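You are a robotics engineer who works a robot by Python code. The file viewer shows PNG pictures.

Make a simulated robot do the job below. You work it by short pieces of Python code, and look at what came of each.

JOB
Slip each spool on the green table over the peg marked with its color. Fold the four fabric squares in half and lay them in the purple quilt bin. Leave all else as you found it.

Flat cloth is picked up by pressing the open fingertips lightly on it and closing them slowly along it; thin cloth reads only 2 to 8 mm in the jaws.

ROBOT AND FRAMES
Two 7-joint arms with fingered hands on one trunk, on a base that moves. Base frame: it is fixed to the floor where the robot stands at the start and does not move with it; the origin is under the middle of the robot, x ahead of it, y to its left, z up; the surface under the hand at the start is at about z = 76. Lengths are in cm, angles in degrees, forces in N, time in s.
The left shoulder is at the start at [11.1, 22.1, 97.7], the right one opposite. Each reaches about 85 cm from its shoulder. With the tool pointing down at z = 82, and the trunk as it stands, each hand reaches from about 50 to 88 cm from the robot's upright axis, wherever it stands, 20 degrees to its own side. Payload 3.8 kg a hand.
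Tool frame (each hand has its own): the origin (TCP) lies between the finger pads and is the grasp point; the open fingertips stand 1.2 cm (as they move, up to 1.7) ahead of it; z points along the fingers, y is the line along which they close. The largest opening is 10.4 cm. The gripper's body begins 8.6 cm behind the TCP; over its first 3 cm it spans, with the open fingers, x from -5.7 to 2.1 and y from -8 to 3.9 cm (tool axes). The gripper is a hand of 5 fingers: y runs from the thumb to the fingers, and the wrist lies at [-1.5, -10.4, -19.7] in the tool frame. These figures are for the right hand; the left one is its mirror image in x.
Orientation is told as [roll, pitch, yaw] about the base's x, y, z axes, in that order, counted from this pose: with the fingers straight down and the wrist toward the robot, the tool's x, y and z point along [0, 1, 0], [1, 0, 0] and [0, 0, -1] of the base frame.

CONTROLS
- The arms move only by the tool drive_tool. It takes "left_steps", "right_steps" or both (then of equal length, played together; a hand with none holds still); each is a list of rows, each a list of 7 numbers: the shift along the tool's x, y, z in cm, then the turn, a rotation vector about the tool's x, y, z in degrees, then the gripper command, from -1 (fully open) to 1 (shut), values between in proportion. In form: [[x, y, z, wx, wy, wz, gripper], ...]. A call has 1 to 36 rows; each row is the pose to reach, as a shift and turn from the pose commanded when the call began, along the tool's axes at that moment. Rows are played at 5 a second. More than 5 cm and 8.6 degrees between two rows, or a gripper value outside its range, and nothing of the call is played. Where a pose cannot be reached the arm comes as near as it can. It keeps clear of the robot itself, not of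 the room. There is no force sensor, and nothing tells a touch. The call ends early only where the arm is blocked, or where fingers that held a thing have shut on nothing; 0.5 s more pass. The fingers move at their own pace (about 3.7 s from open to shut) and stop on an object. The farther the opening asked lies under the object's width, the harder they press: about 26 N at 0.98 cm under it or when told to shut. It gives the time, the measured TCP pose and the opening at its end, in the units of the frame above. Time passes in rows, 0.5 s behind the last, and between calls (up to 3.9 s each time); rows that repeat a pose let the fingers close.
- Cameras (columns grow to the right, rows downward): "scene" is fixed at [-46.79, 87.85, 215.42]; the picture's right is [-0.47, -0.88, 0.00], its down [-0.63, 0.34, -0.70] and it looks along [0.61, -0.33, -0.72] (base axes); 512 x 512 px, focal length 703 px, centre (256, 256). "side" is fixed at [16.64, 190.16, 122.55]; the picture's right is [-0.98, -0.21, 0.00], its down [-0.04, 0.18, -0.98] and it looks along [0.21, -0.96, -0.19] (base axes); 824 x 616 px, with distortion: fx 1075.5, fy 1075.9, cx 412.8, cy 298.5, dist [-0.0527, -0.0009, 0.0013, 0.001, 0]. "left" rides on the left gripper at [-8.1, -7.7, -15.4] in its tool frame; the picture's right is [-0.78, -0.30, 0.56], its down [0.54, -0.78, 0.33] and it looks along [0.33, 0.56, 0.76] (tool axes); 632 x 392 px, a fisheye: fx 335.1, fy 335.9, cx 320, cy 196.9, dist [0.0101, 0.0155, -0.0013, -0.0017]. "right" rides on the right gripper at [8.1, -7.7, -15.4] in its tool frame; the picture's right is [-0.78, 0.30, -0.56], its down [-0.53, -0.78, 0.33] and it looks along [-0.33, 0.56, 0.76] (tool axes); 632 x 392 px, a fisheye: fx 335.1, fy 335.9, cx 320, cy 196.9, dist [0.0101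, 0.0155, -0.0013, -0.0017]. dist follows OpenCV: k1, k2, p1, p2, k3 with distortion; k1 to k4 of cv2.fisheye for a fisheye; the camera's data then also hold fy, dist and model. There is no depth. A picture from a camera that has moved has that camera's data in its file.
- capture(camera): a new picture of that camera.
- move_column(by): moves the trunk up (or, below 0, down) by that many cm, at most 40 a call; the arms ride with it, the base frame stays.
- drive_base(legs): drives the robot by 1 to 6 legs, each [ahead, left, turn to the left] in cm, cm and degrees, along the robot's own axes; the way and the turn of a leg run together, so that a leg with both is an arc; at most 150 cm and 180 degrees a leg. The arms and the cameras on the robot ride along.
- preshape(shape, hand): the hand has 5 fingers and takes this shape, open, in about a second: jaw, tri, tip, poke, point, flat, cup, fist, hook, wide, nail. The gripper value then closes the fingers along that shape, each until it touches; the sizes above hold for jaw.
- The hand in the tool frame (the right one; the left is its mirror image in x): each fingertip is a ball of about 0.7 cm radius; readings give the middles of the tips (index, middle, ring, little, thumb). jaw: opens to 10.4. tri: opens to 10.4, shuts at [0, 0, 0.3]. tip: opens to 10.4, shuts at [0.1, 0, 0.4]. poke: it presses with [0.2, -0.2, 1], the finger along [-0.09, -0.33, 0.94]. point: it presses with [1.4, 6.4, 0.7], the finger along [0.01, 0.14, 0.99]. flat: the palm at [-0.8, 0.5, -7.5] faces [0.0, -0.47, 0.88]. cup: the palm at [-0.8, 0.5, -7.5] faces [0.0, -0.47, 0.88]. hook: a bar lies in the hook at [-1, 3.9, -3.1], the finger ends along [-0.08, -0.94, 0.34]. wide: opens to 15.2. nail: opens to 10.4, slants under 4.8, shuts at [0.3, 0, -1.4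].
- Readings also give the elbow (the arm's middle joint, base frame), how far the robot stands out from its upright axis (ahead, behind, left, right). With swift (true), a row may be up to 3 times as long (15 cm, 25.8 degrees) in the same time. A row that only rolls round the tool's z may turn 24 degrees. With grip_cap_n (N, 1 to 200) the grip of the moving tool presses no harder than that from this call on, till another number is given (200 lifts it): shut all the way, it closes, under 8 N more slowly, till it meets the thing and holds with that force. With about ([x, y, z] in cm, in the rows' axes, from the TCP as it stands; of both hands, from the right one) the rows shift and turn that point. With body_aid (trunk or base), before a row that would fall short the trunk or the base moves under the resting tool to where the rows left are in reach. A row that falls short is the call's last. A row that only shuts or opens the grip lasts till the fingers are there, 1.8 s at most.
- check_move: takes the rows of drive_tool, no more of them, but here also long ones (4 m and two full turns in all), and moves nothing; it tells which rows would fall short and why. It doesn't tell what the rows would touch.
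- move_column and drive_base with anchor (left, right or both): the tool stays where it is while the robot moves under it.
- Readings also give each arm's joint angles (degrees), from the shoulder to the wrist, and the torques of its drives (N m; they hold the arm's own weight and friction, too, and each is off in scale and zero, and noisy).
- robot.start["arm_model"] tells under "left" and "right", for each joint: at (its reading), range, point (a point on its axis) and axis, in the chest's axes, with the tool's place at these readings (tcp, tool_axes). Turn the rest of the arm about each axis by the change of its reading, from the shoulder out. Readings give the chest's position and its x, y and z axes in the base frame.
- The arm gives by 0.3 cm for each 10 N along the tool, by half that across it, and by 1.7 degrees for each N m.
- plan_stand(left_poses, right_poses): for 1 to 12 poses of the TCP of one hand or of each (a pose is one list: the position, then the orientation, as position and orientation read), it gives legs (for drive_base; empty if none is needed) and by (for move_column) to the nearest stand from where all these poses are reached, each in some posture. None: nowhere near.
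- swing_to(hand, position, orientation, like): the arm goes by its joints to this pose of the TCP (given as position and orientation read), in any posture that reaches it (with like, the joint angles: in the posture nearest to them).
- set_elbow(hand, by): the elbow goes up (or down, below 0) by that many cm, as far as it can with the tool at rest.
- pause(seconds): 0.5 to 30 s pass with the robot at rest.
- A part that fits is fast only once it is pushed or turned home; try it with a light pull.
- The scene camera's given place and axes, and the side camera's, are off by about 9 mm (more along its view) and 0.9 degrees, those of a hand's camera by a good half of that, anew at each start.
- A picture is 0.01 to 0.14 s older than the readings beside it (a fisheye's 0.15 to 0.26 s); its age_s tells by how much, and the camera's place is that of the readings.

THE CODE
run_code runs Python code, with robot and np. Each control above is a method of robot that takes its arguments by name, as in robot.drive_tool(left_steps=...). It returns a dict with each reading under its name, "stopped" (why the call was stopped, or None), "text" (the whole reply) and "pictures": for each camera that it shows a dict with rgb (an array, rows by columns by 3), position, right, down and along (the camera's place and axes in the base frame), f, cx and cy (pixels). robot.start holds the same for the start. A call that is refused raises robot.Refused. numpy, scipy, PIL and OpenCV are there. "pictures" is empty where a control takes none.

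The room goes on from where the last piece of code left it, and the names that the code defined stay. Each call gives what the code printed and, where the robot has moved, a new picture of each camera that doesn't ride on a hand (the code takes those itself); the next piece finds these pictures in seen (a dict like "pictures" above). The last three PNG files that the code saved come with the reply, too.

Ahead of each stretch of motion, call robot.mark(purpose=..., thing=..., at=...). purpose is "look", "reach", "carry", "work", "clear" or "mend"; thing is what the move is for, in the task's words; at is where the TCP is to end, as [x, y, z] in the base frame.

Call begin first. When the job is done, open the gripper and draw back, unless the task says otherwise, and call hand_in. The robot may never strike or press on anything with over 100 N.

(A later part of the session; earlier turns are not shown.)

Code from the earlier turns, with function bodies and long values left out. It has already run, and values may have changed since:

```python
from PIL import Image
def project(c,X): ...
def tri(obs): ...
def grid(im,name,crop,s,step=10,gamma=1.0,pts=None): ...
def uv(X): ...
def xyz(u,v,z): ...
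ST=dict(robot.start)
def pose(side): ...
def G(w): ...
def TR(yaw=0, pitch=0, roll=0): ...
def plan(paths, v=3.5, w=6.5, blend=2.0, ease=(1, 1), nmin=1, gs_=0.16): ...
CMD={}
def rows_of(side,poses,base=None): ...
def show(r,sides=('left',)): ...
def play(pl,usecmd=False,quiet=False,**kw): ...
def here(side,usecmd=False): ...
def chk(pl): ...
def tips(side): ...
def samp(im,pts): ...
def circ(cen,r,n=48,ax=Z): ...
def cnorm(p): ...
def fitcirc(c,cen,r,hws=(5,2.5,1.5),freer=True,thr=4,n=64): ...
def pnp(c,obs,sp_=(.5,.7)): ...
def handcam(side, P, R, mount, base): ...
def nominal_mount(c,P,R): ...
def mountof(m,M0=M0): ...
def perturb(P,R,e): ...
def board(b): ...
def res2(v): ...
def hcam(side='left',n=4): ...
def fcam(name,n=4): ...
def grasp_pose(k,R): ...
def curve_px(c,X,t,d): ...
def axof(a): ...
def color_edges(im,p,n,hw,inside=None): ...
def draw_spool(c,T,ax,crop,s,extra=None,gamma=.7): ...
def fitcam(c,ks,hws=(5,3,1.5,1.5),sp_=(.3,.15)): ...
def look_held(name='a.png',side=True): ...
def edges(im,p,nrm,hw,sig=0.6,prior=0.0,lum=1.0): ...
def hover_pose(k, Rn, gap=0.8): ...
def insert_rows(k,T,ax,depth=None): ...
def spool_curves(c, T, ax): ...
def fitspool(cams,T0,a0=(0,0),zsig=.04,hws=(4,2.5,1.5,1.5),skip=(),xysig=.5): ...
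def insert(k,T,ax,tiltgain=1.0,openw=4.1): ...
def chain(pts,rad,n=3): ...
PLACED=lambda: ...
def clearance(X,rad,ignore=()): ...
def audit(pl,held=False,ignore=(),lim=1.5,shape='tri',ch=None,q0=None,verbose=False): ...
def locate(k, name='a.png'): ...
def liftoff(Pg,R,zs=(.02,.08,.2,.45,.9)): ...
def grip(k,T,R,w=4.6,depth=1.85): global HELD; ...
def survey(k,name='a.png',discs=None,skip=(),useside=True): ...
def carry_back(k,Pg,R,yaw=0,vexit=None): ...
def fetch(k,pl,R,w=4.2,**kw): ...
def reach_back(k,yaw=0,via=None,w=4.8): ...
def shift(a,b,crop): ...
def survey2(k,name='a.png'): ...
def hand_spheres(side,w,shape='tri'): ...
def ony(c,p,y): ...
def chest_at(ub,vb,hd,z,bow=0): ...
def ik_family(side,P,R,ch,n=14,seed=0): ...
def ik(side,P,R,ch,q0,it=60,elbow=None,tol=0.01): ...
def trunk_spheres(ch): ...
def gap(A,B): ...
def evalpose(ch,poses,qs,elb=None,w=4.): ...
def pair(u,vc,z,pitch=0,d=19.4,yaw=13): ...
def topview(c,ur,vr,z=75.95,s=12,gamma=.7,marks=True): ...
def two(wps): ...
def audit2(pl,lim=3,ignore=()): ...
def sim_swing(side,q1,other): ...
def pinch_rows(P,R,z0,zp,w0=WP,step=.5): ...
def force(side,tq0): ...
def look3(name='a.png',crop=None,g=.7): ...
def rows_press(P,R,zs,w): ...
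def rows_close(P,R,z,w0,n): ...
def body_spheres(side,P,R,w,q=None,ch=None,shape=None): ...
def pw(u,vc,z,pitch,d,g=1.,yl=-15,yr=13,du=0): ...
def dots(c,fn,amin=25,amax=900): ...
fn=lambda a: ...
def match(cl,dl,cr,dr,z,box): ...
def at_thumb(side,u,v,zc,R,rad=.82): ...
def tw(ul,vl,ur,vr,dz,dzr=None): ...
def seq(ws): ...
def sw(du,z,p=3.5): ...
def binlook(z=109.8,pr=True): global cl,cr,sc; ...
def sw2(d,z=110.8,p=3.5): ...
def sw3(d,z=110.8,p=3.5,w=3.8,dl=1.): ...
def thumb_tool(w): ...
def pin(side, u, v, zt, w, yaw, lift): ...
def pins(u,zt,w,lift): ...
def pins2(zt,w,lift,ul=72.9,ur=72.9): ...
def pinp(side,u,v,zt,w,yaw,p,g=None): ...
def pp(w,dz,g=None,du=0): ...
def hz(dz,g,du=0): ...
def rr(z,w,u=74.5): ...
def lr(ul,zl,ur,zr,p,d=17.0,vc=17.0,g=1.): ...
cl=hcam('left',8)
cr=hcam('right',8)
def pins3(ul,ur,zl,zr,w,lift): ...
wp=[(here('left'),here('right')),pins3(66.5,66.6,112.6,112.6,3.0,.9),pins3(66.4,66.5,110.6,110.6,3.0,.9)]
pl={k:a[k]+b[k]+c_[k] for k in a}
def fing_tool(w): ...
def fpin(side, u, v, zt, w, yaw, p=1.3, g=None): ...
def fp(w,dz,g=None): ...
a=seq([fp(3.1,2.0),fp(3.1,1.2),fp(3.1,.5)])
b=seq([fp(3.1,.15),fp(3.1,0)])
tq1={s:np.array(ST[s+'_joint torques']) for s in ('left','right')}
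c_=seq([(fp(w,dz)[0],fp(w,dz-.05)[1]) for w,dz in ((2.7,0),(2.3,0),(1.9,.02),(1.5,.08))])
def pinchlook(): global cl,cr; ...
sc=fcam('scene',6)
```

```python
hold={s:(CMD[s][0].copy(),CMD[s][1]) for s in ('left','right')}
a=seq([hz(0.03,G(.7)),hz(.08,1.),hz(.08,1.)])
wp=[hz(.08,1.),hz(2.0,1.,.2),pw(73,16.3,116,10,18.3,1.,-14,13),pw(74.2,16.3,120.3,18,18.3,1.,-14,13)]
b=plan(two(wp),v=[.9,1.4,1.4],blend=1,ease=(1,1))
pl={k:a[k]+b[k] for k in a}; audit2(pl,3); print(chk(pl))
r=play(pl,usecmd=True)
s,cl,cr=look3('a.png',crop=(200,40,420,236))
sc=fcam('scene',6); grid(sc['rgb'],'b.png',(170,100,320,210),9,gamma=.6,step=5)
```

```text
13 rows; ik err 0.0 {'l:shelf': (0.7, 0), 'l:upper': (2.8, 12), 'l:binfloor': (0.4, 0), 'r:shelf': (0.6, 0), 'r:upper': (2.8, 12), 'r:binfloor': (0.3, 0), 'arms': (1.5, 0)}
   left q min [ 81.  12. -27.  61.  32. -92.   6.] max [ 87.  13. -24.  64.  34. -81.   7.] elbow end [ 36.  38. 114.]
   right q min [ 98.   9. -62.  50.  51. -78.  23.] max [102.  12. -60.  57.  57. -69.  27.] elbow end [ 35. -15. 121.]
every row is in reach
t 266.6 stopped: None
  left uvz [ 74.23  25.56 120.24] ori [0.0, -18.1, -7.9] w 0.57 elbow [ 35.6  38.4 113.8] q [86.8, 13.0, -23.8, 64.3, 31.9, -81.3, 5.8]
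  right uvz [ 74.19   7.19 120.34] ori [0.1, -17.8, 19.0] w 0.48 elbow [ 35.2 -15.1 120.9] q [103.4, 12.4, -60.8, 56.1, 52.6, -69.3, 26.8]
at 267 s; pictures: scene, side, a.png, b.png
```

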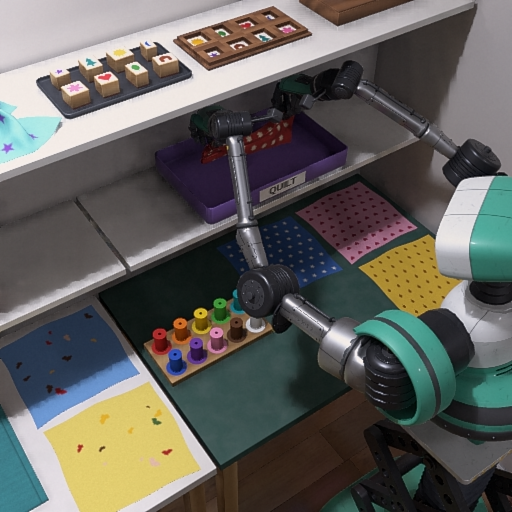

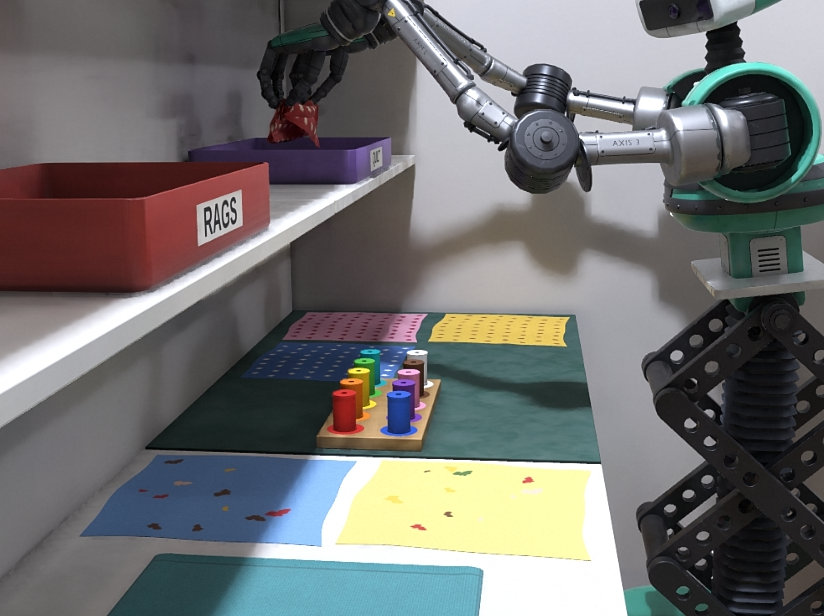

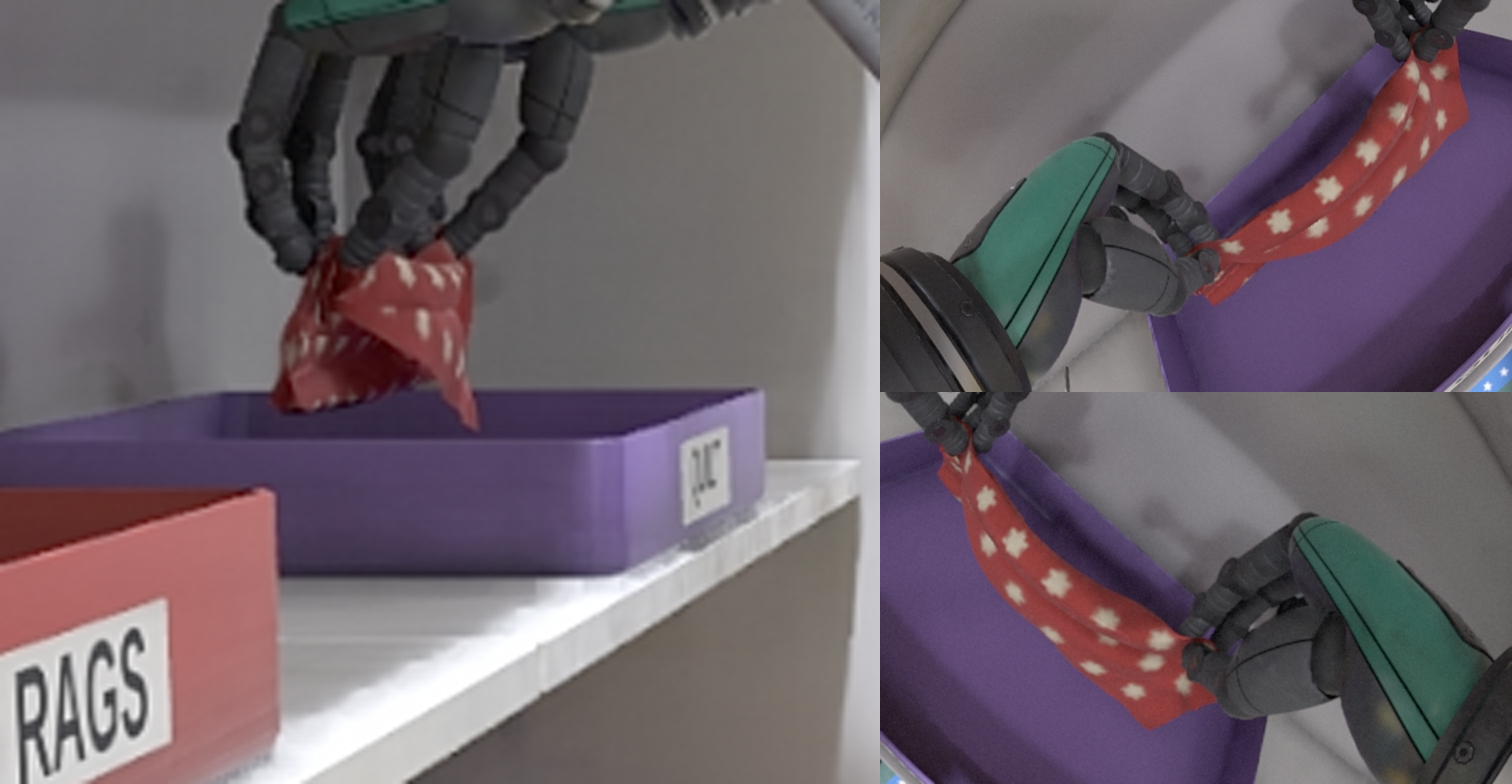

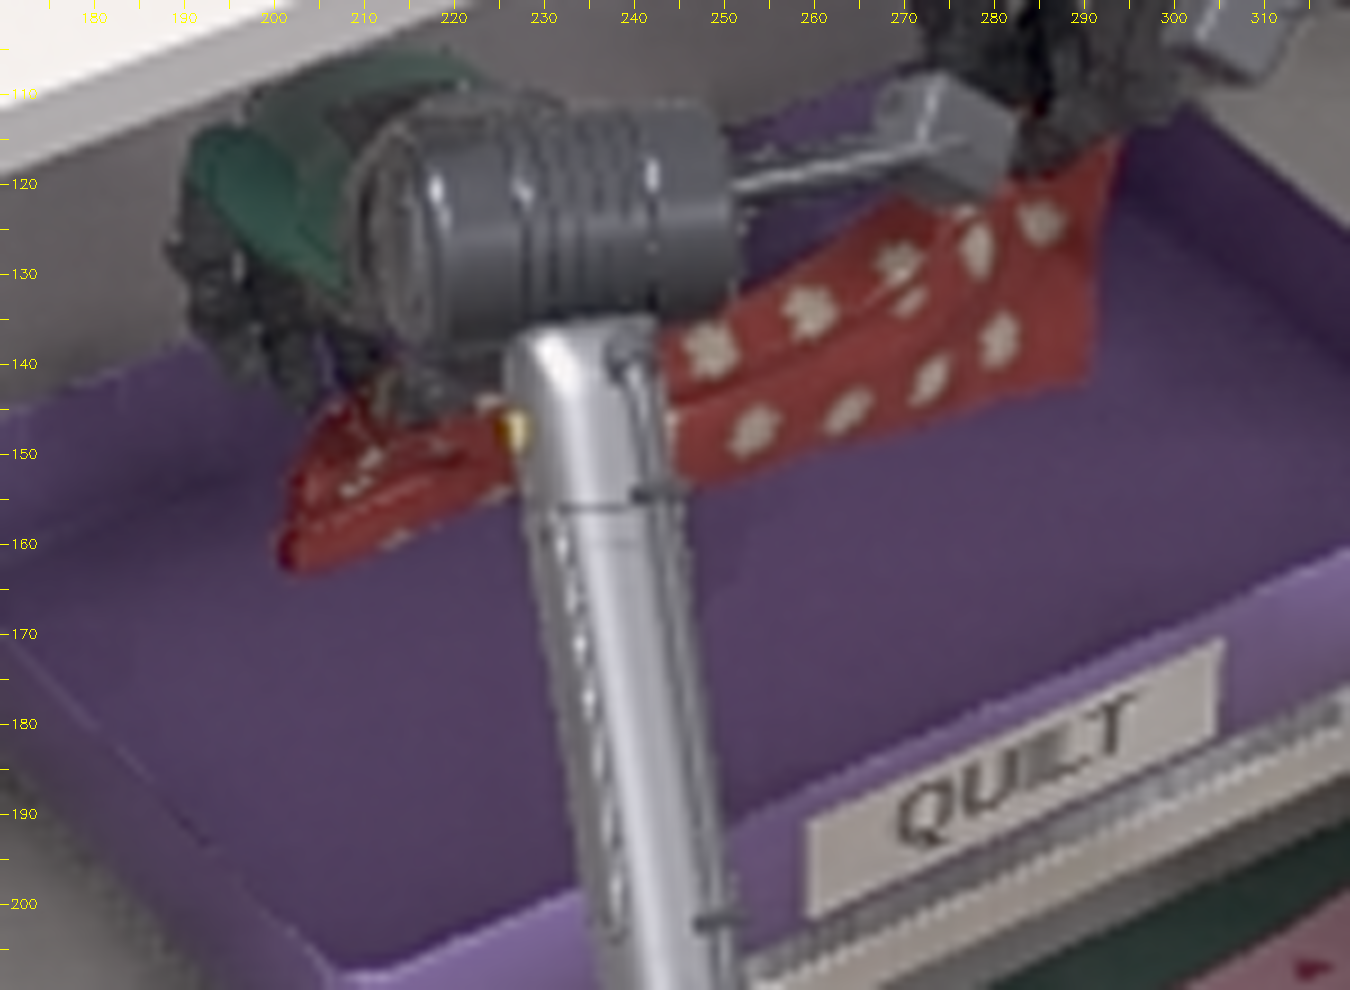

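```python
s=fcam('side',12); sc=fcam('scene',12)
pts=np.vstack([project(s,np.array([xyz(74.2,v_,z) for z in (120.3,118.3,116.3,114.3,112.3)])) for v_ in (28.8,3.5)])
grid(s['rgb'],'a.png',(255,85,335,155),16,gamma=.55,step=5,pts=pts)
grid(sc['rgb'],'b.png',(192,130,242,170),24,gamma=.55,step=5)
cl=hcam('left',8); cr=hcam('right',8)
Image.fromarray(np.hstack([grid(cl['rgb'],None,(290,220,400,320),7,gamma=.6,step=0),grid(cr['rgb'],None,(40,20,150,120),7,gamma=.6,step=0)])).save('c.png')
```

```text
at 267 s; pictures: a.png, b.png, c.png
```

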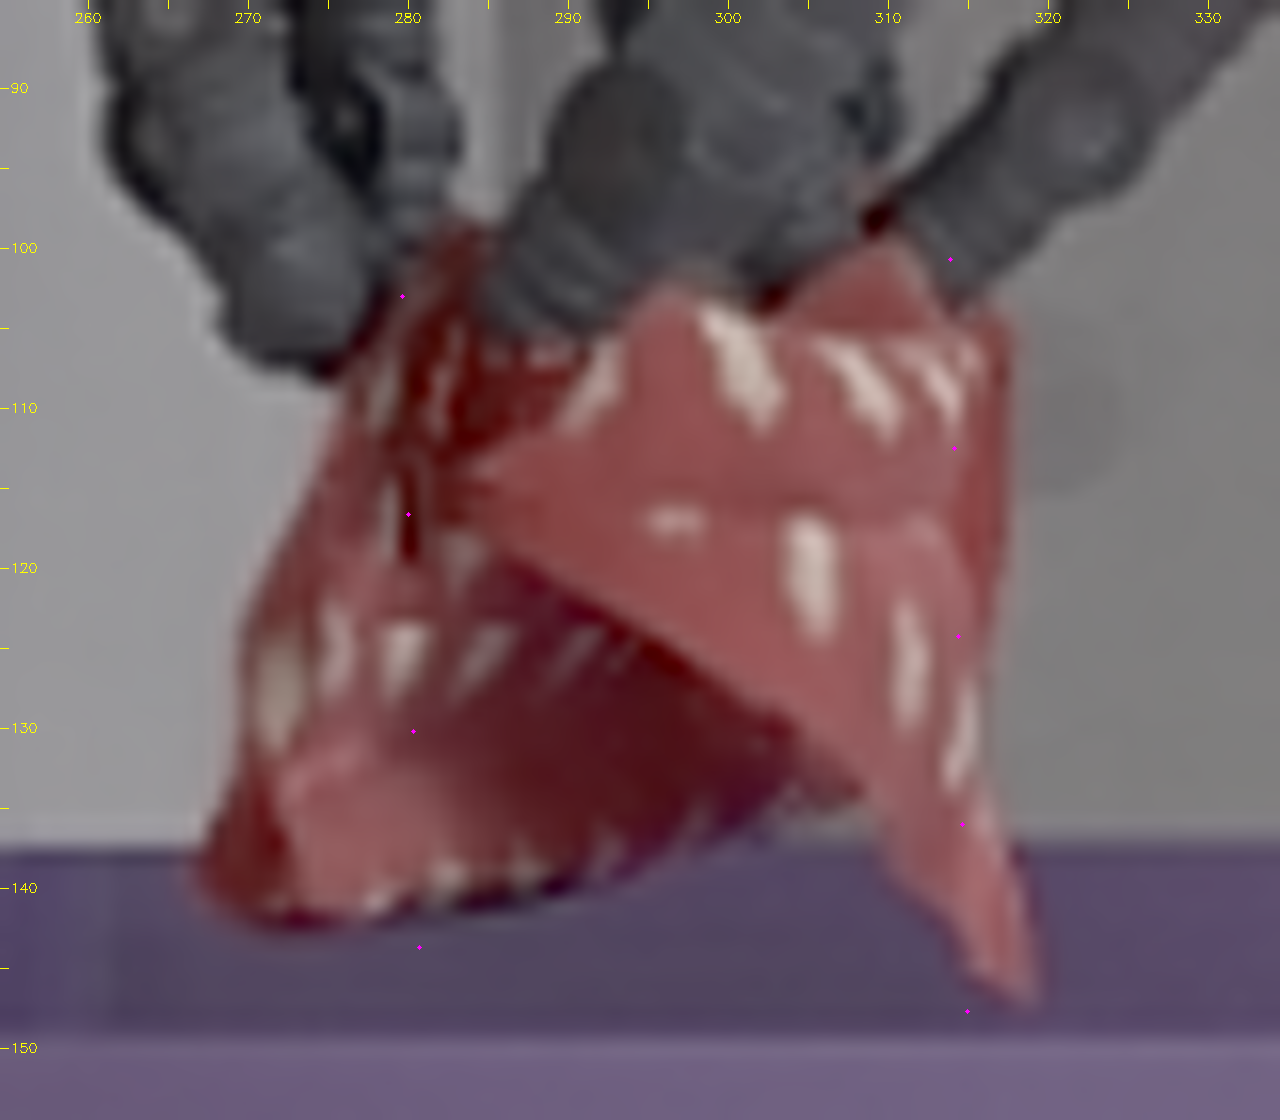

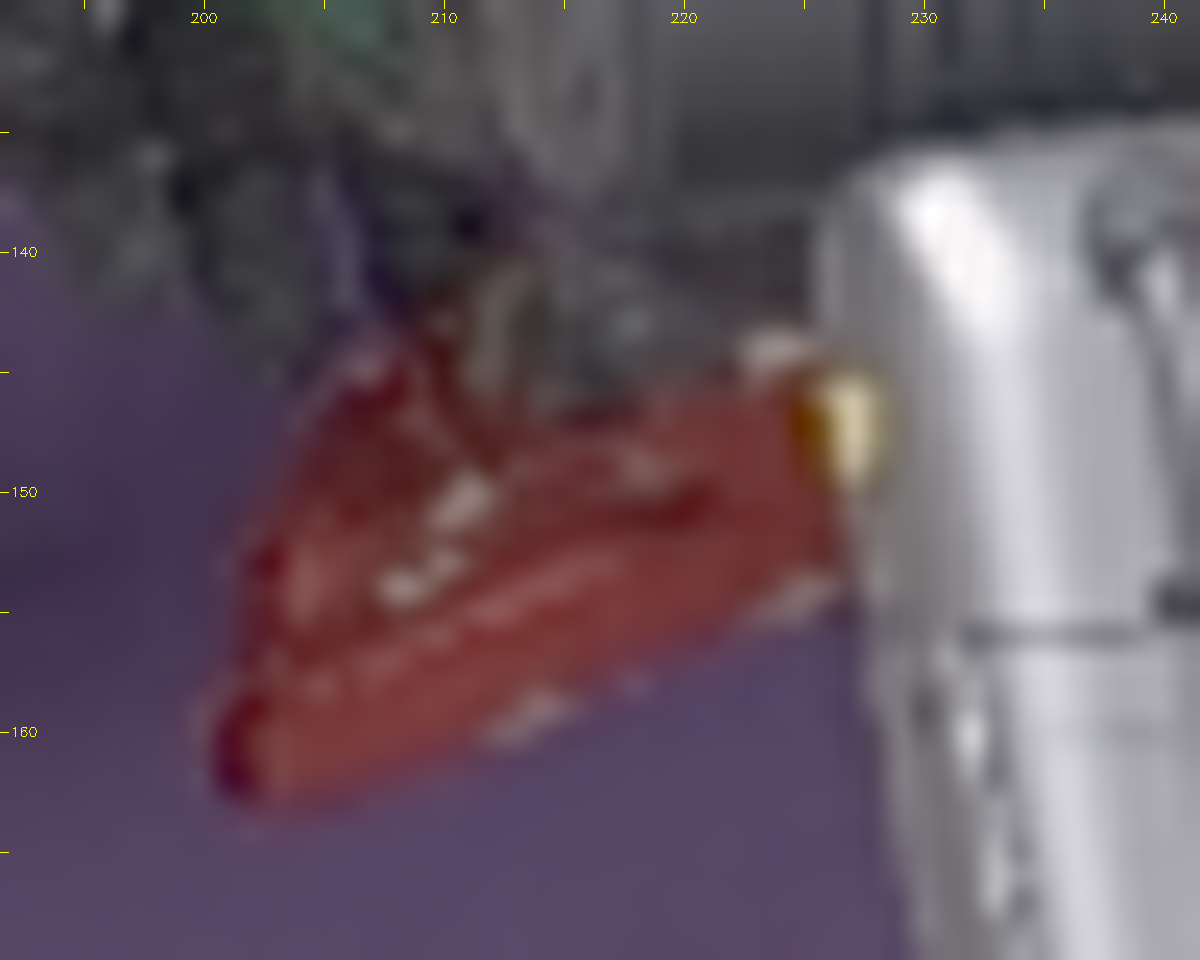

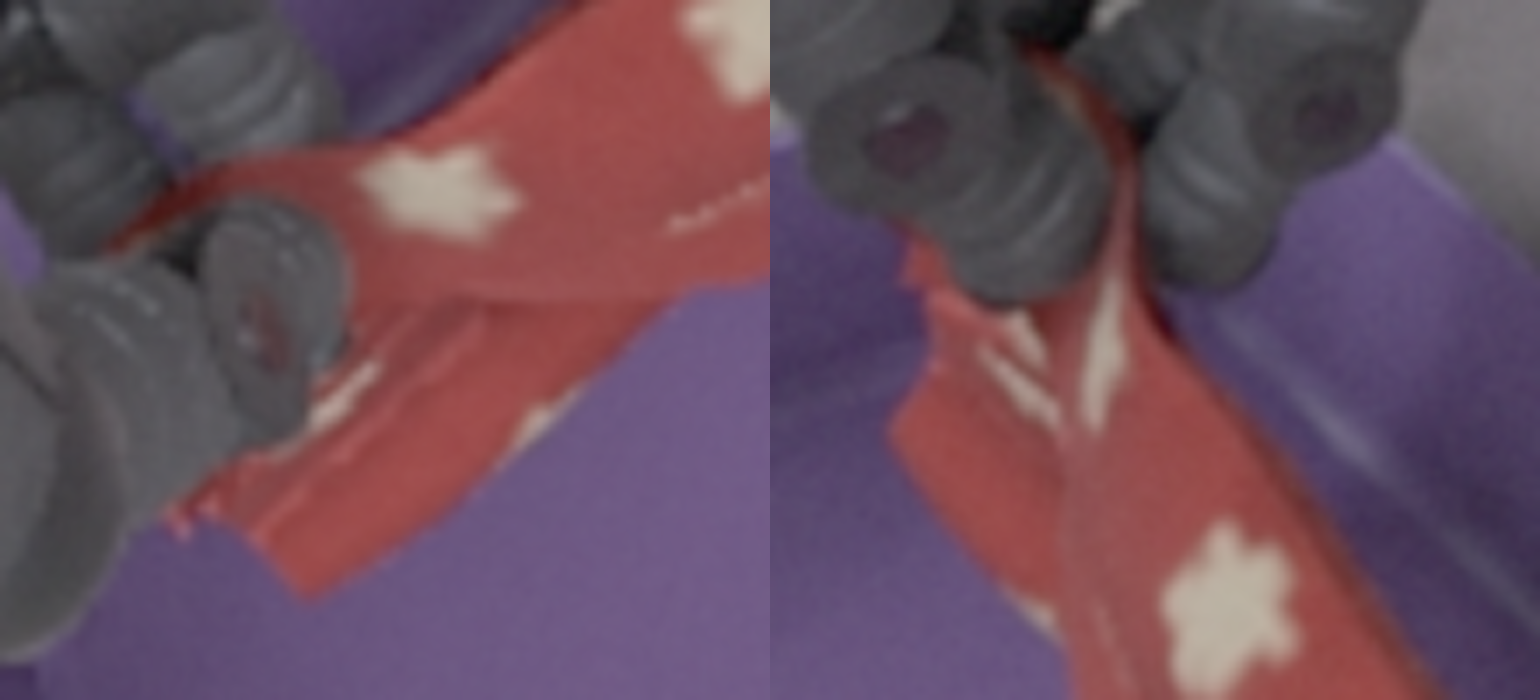

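```python
grid(cl['rgb'],'a.png',(300,0,610,320),4,gamma=.6,step=10)
grid(cr['rgb'],'b.png',(40,20,380,350),4,gamma=.6,step=10)
X,e=tri([(cl,np.array((587,122.))),(cr,np.array((268,337.)))]); print(uv(X).round(1),e, project(s,X))
```

```text
[ 73.8   4.4 111.2] [array([0.5, 0.3]), array([ 0.2, -0.6])] [[316.18340455 154.23317067]]
at 267 s; pictures: a.png, b.png
```

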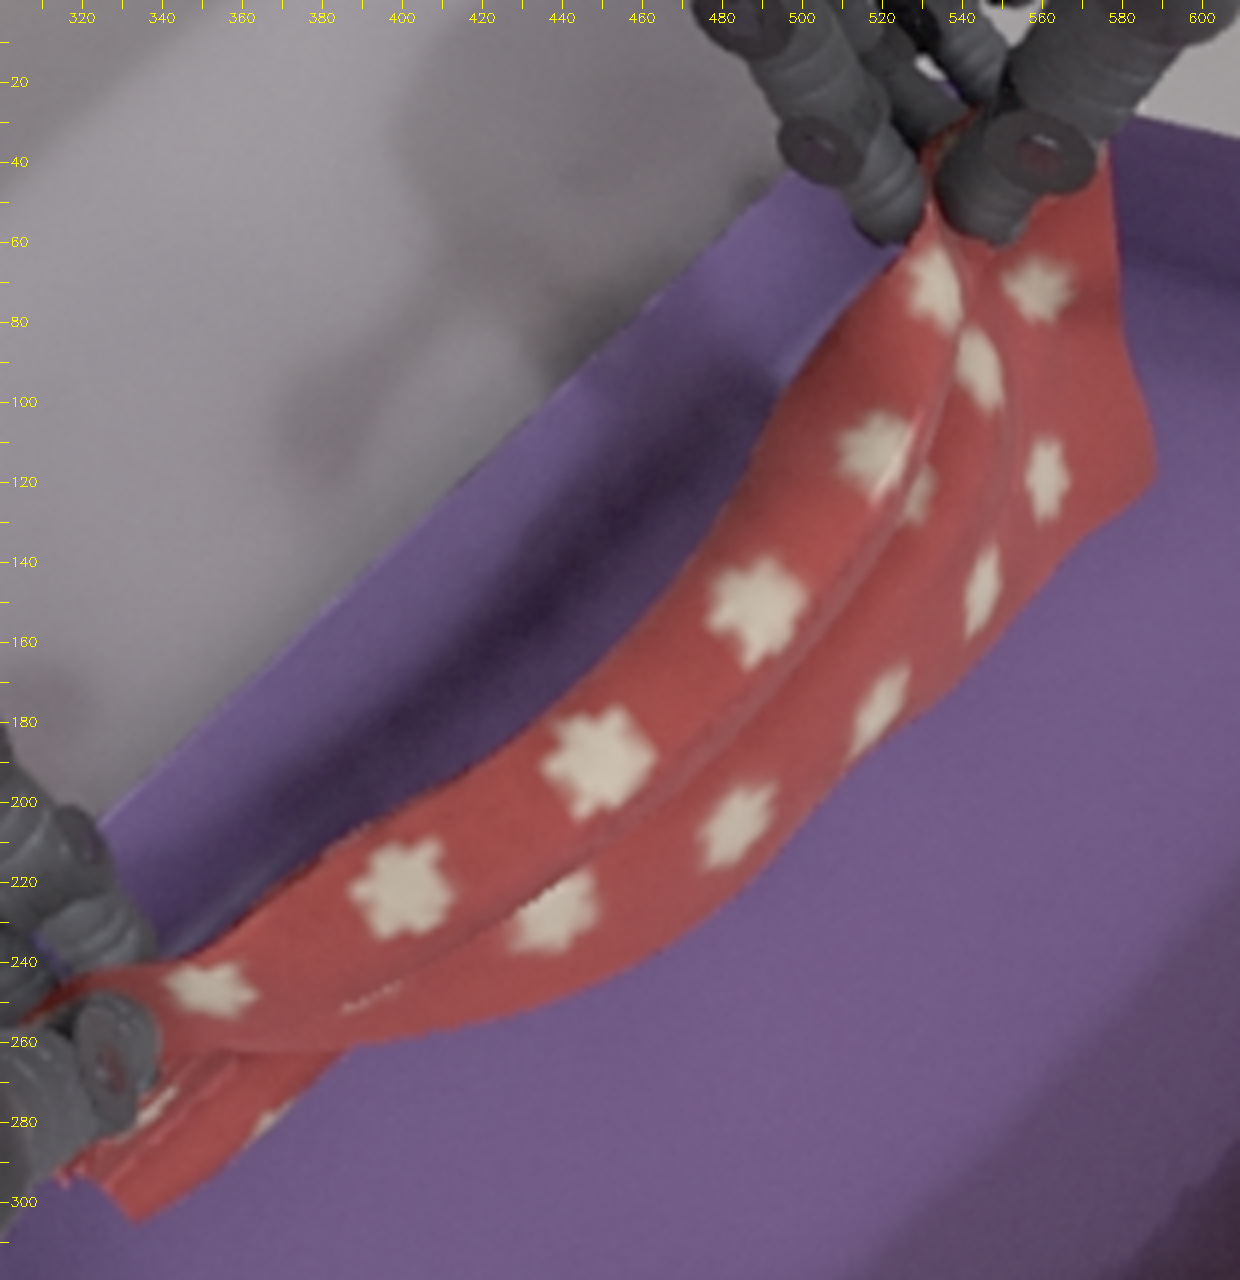

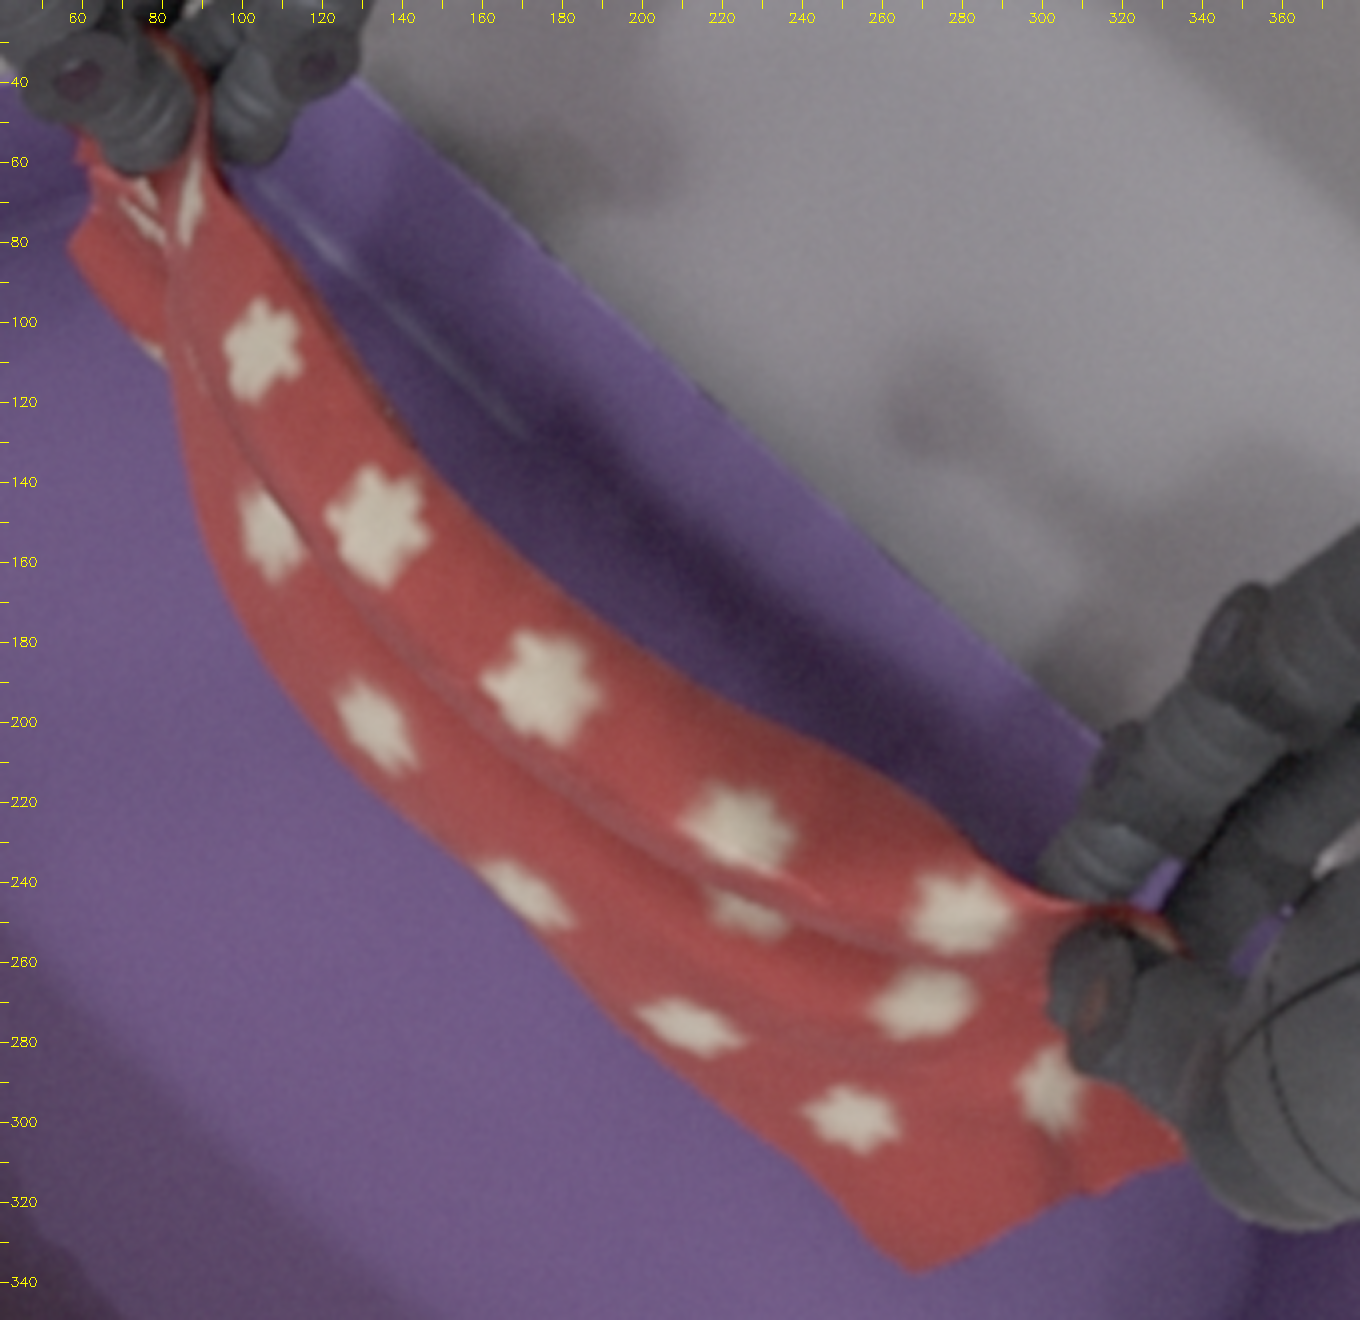

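```python
def LR(l,r,p,g=1.,yl=-14,yr=13): return ((xyz(*l),TR(yl,p),g),(xyz(*r),TR(yr,p),g))
wp=[(here('left'),here('right')),
    LR((71.5,25.5,118.4),(73.6,7.3,118.8),14,yl=-11,yr=15),
    LR((71.8,25.4,115.0),(76.6,7.8,115.0),12,yl=-7,yr=18),
    LR((71.2,25.4,112.2),(76.6,7.9,112.2),8,yl=-6,yr=18),
    LR((71.0,25.4,110.75),(76.6,7.9,110.9),6,yl=-6,yr=18)]
pl=plan(two(wp),v=[1.2,1.2,1.0,.7],blend=.8,ease=(1,1)); audit2(pl,3); print(chk(pl))
robot.mark(purpose='mend',thing='red fabric square',at=list(map(float,pl['right'][-1][0])))
r=play(pl)
binlook(109.6,False)
```

```text
13 rows; ik err 0.0 {'l:shelf': (0.9, 12), 'l:binfloor': (0.6, 12), 'r:shelf': (1.1, 12), 'r:upper': (2.8, 0), 'r:binfloor': (0.8, 12), 'arms': (2.4, 11)}
   left q min [ 78.  13. -27.  66.  27. -90.   7.] max [ 86.  14. -24.  73.  32. -82.  16.] elbow end [ 35.  39. 109.]
   right q min [102.  -1. -61.  27.  53. -71.   7.] max [103.  12. -60.  56.  60. -65.  26.] elbow end [ 35.  -8. 120.]
every row is in reach
t 270.1 stopped: None
  left uvz [ 71.05  25.35 110.84] ori [0.1, -6.1, 0.0] w 0.59 elbow [ 34.8  38.6 109.3] q [77.9, 13.7, -27.1, 71.7, 27.0, -90.6, 16.1]
  right uvz [ 76.61   7.86 110.89] ori [0.0, -6.5, 24.0] w 0.48 elbow [ 35.6  -8.8 120.1] q [101.7, 0.0, -59.1, 29.1, 58.6, -65.4, 8.1]
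at 270 s; pictures: scene, side, a.png, b.png, c.png
```

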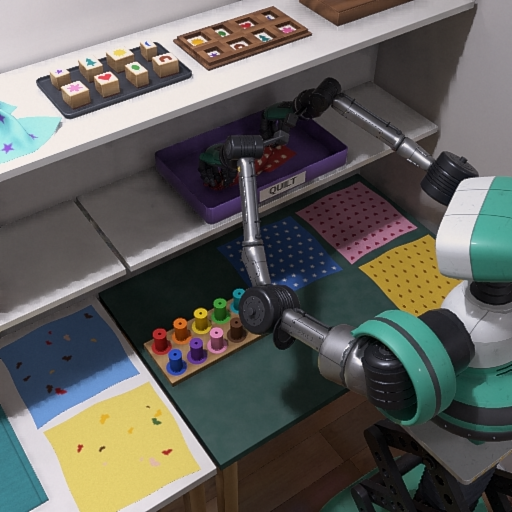

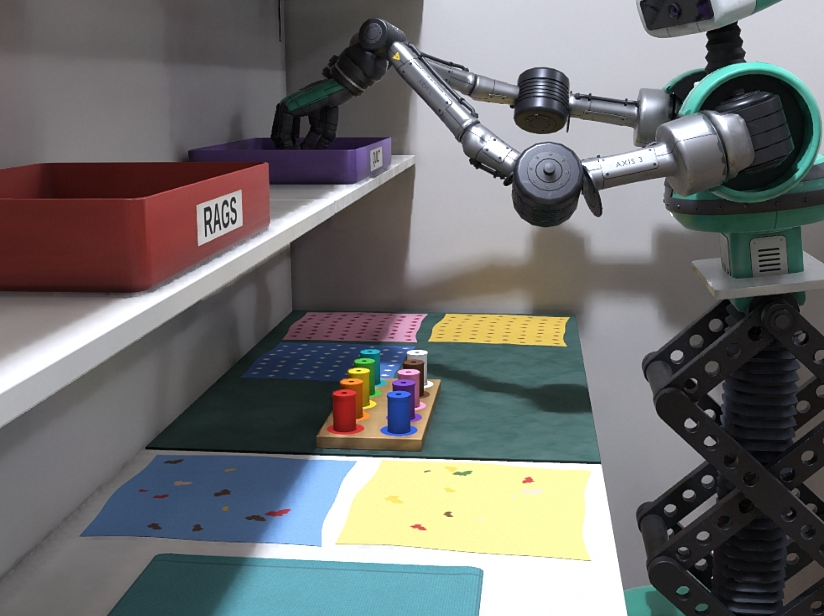

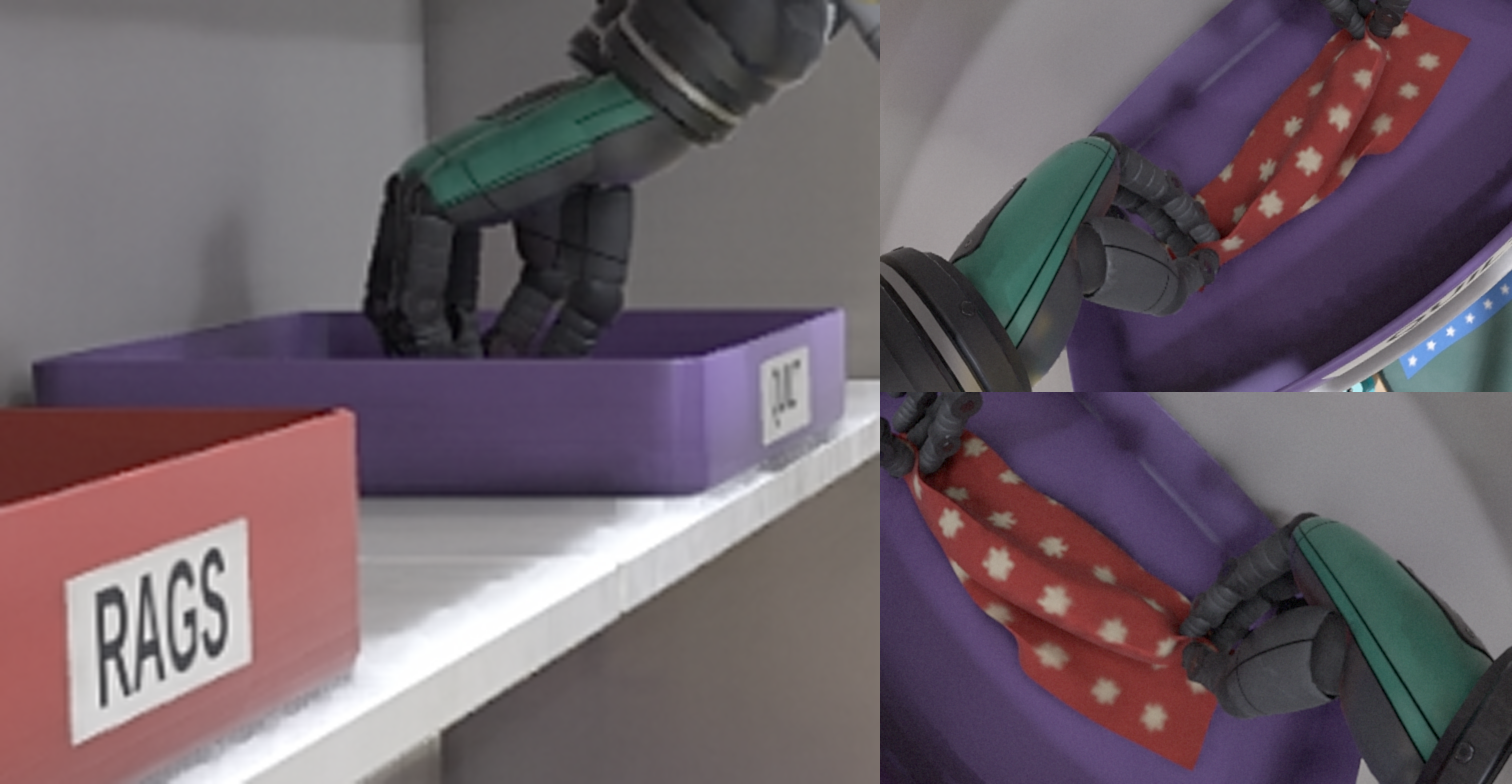

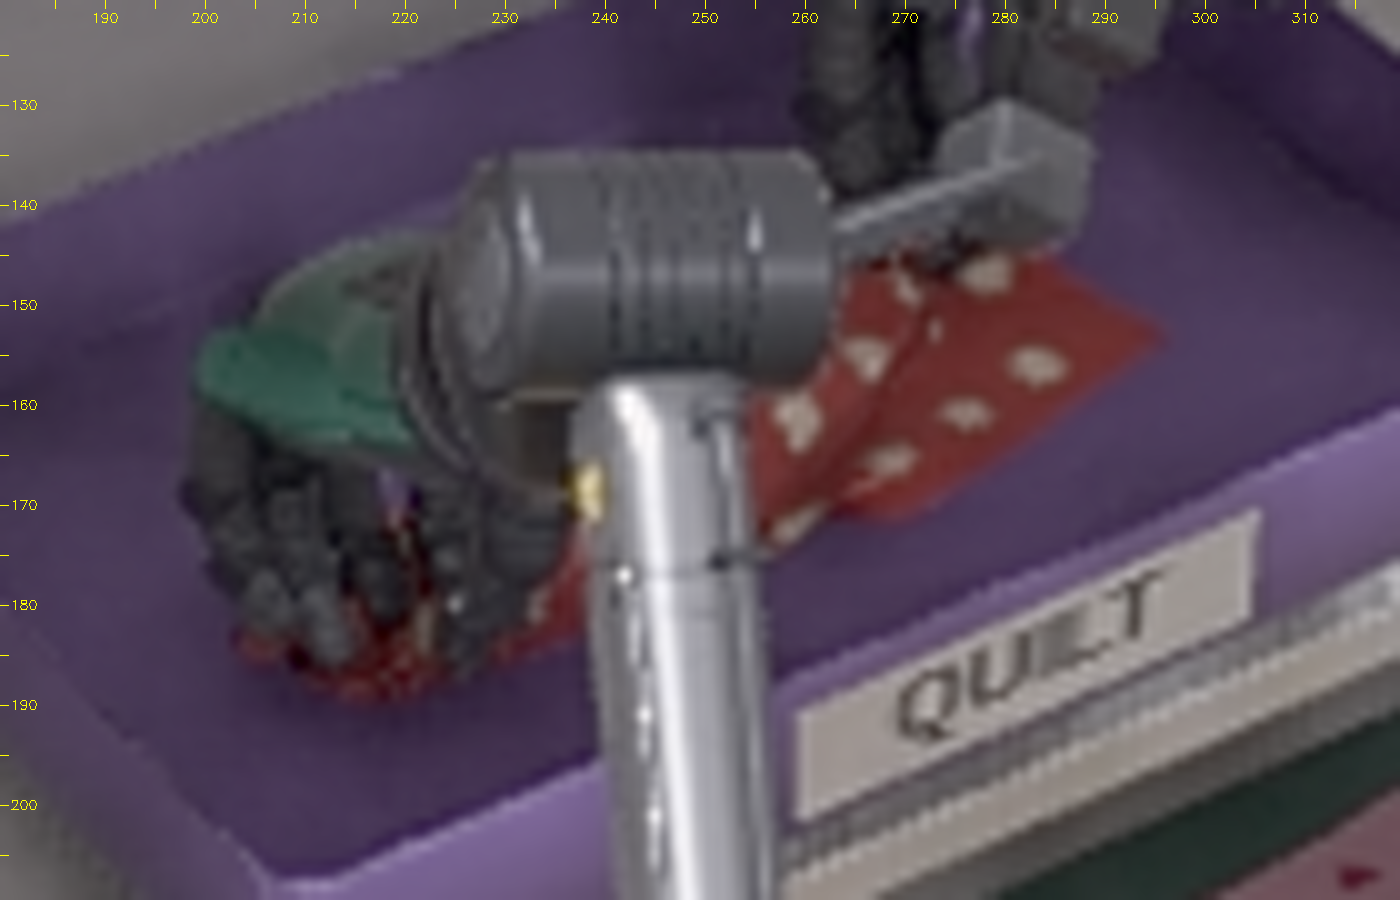

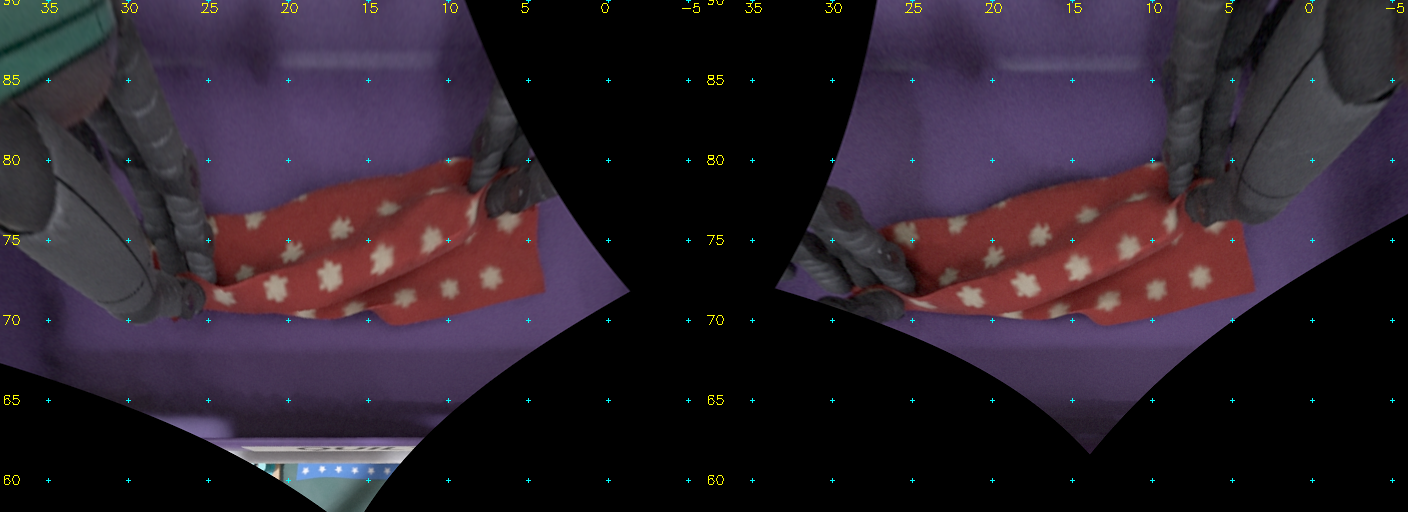

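```python
Lh=here('left',True); Lh=(Lh[0],Lh[1],1.)
def rw(u,v,z,p,w,yaw=18): return (Lh,(xyz(u,v,z),TR(yaw,p),G(w)))
wp=[(Lh,here('right')),rw(77.0,8.0,111.0,9,1.7),rw(77.7,8.2,111.3,12,2.6),rw(78.9,8.5,111.9,15,2.6),rw(78.6,8.3,114.2,15,2.8),rw(74.4,6.9,113.8,6,3.0,15)]
pl=plan(two(wp),v=[.25,.45,.6,1.2,1.3],blend=.6,ease=(0,1)); audit2(pl,2.5); print(chk(pl))
robot.mark(purpose='mend',thing='red fabric square',at=list(map(float,pl['right'][-1][0])))
r=play(pl)
binlook(109.6,False)
Image.fromarray(np.hstack([topview(c,(62,86),(-2,34),z=109.25,s=20,gamma=.55) for c in (cl,cr)])).save('c.png')
```

```text
12 rows; ik err 0.0 {'l:shelf': (0.9, 0), 'l:binfloor': (0.6, 0), 'r:shelf': (1.0, 1), 'r:binfloor': (0.7, 1), 'arms': (2.3, 1)}
   left q min [ 78.  14. -27.  72.  27. -91.  16.] max [ 78.  14. -27.  72.  27. -91.  16.] elbow end [ 35.  39. 109.]
   right q min [ 99.   1. -60.  32.  56. -72.   9.] max [102.   6. -59.  42.  58. -58.  17.] elbow end [ 36. -12. 120.]
every row is in reach
t 272.7 stopped: None
  left uvz [ 70.98  25.41 110.7 ] ori [0.1, -6.1, 0.0] w 0.59 elbow [ 34.8  38.7 109.2] q [77.4, 13.9, -27.0, 72.0, 27.0, -90.5, 16.2]
  right uvz [ 74.42   6.93 113.79] ori [-0.1, -5.9, 20.9] w 2.86 elbow [ 35.6 -11.9 120.5] q [102.4, 6.2, -61.7, 41.9, 58.5, -71.9, 17.3]
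at 273 s; pictures: scene, side, a.png, b.png, c.png
```

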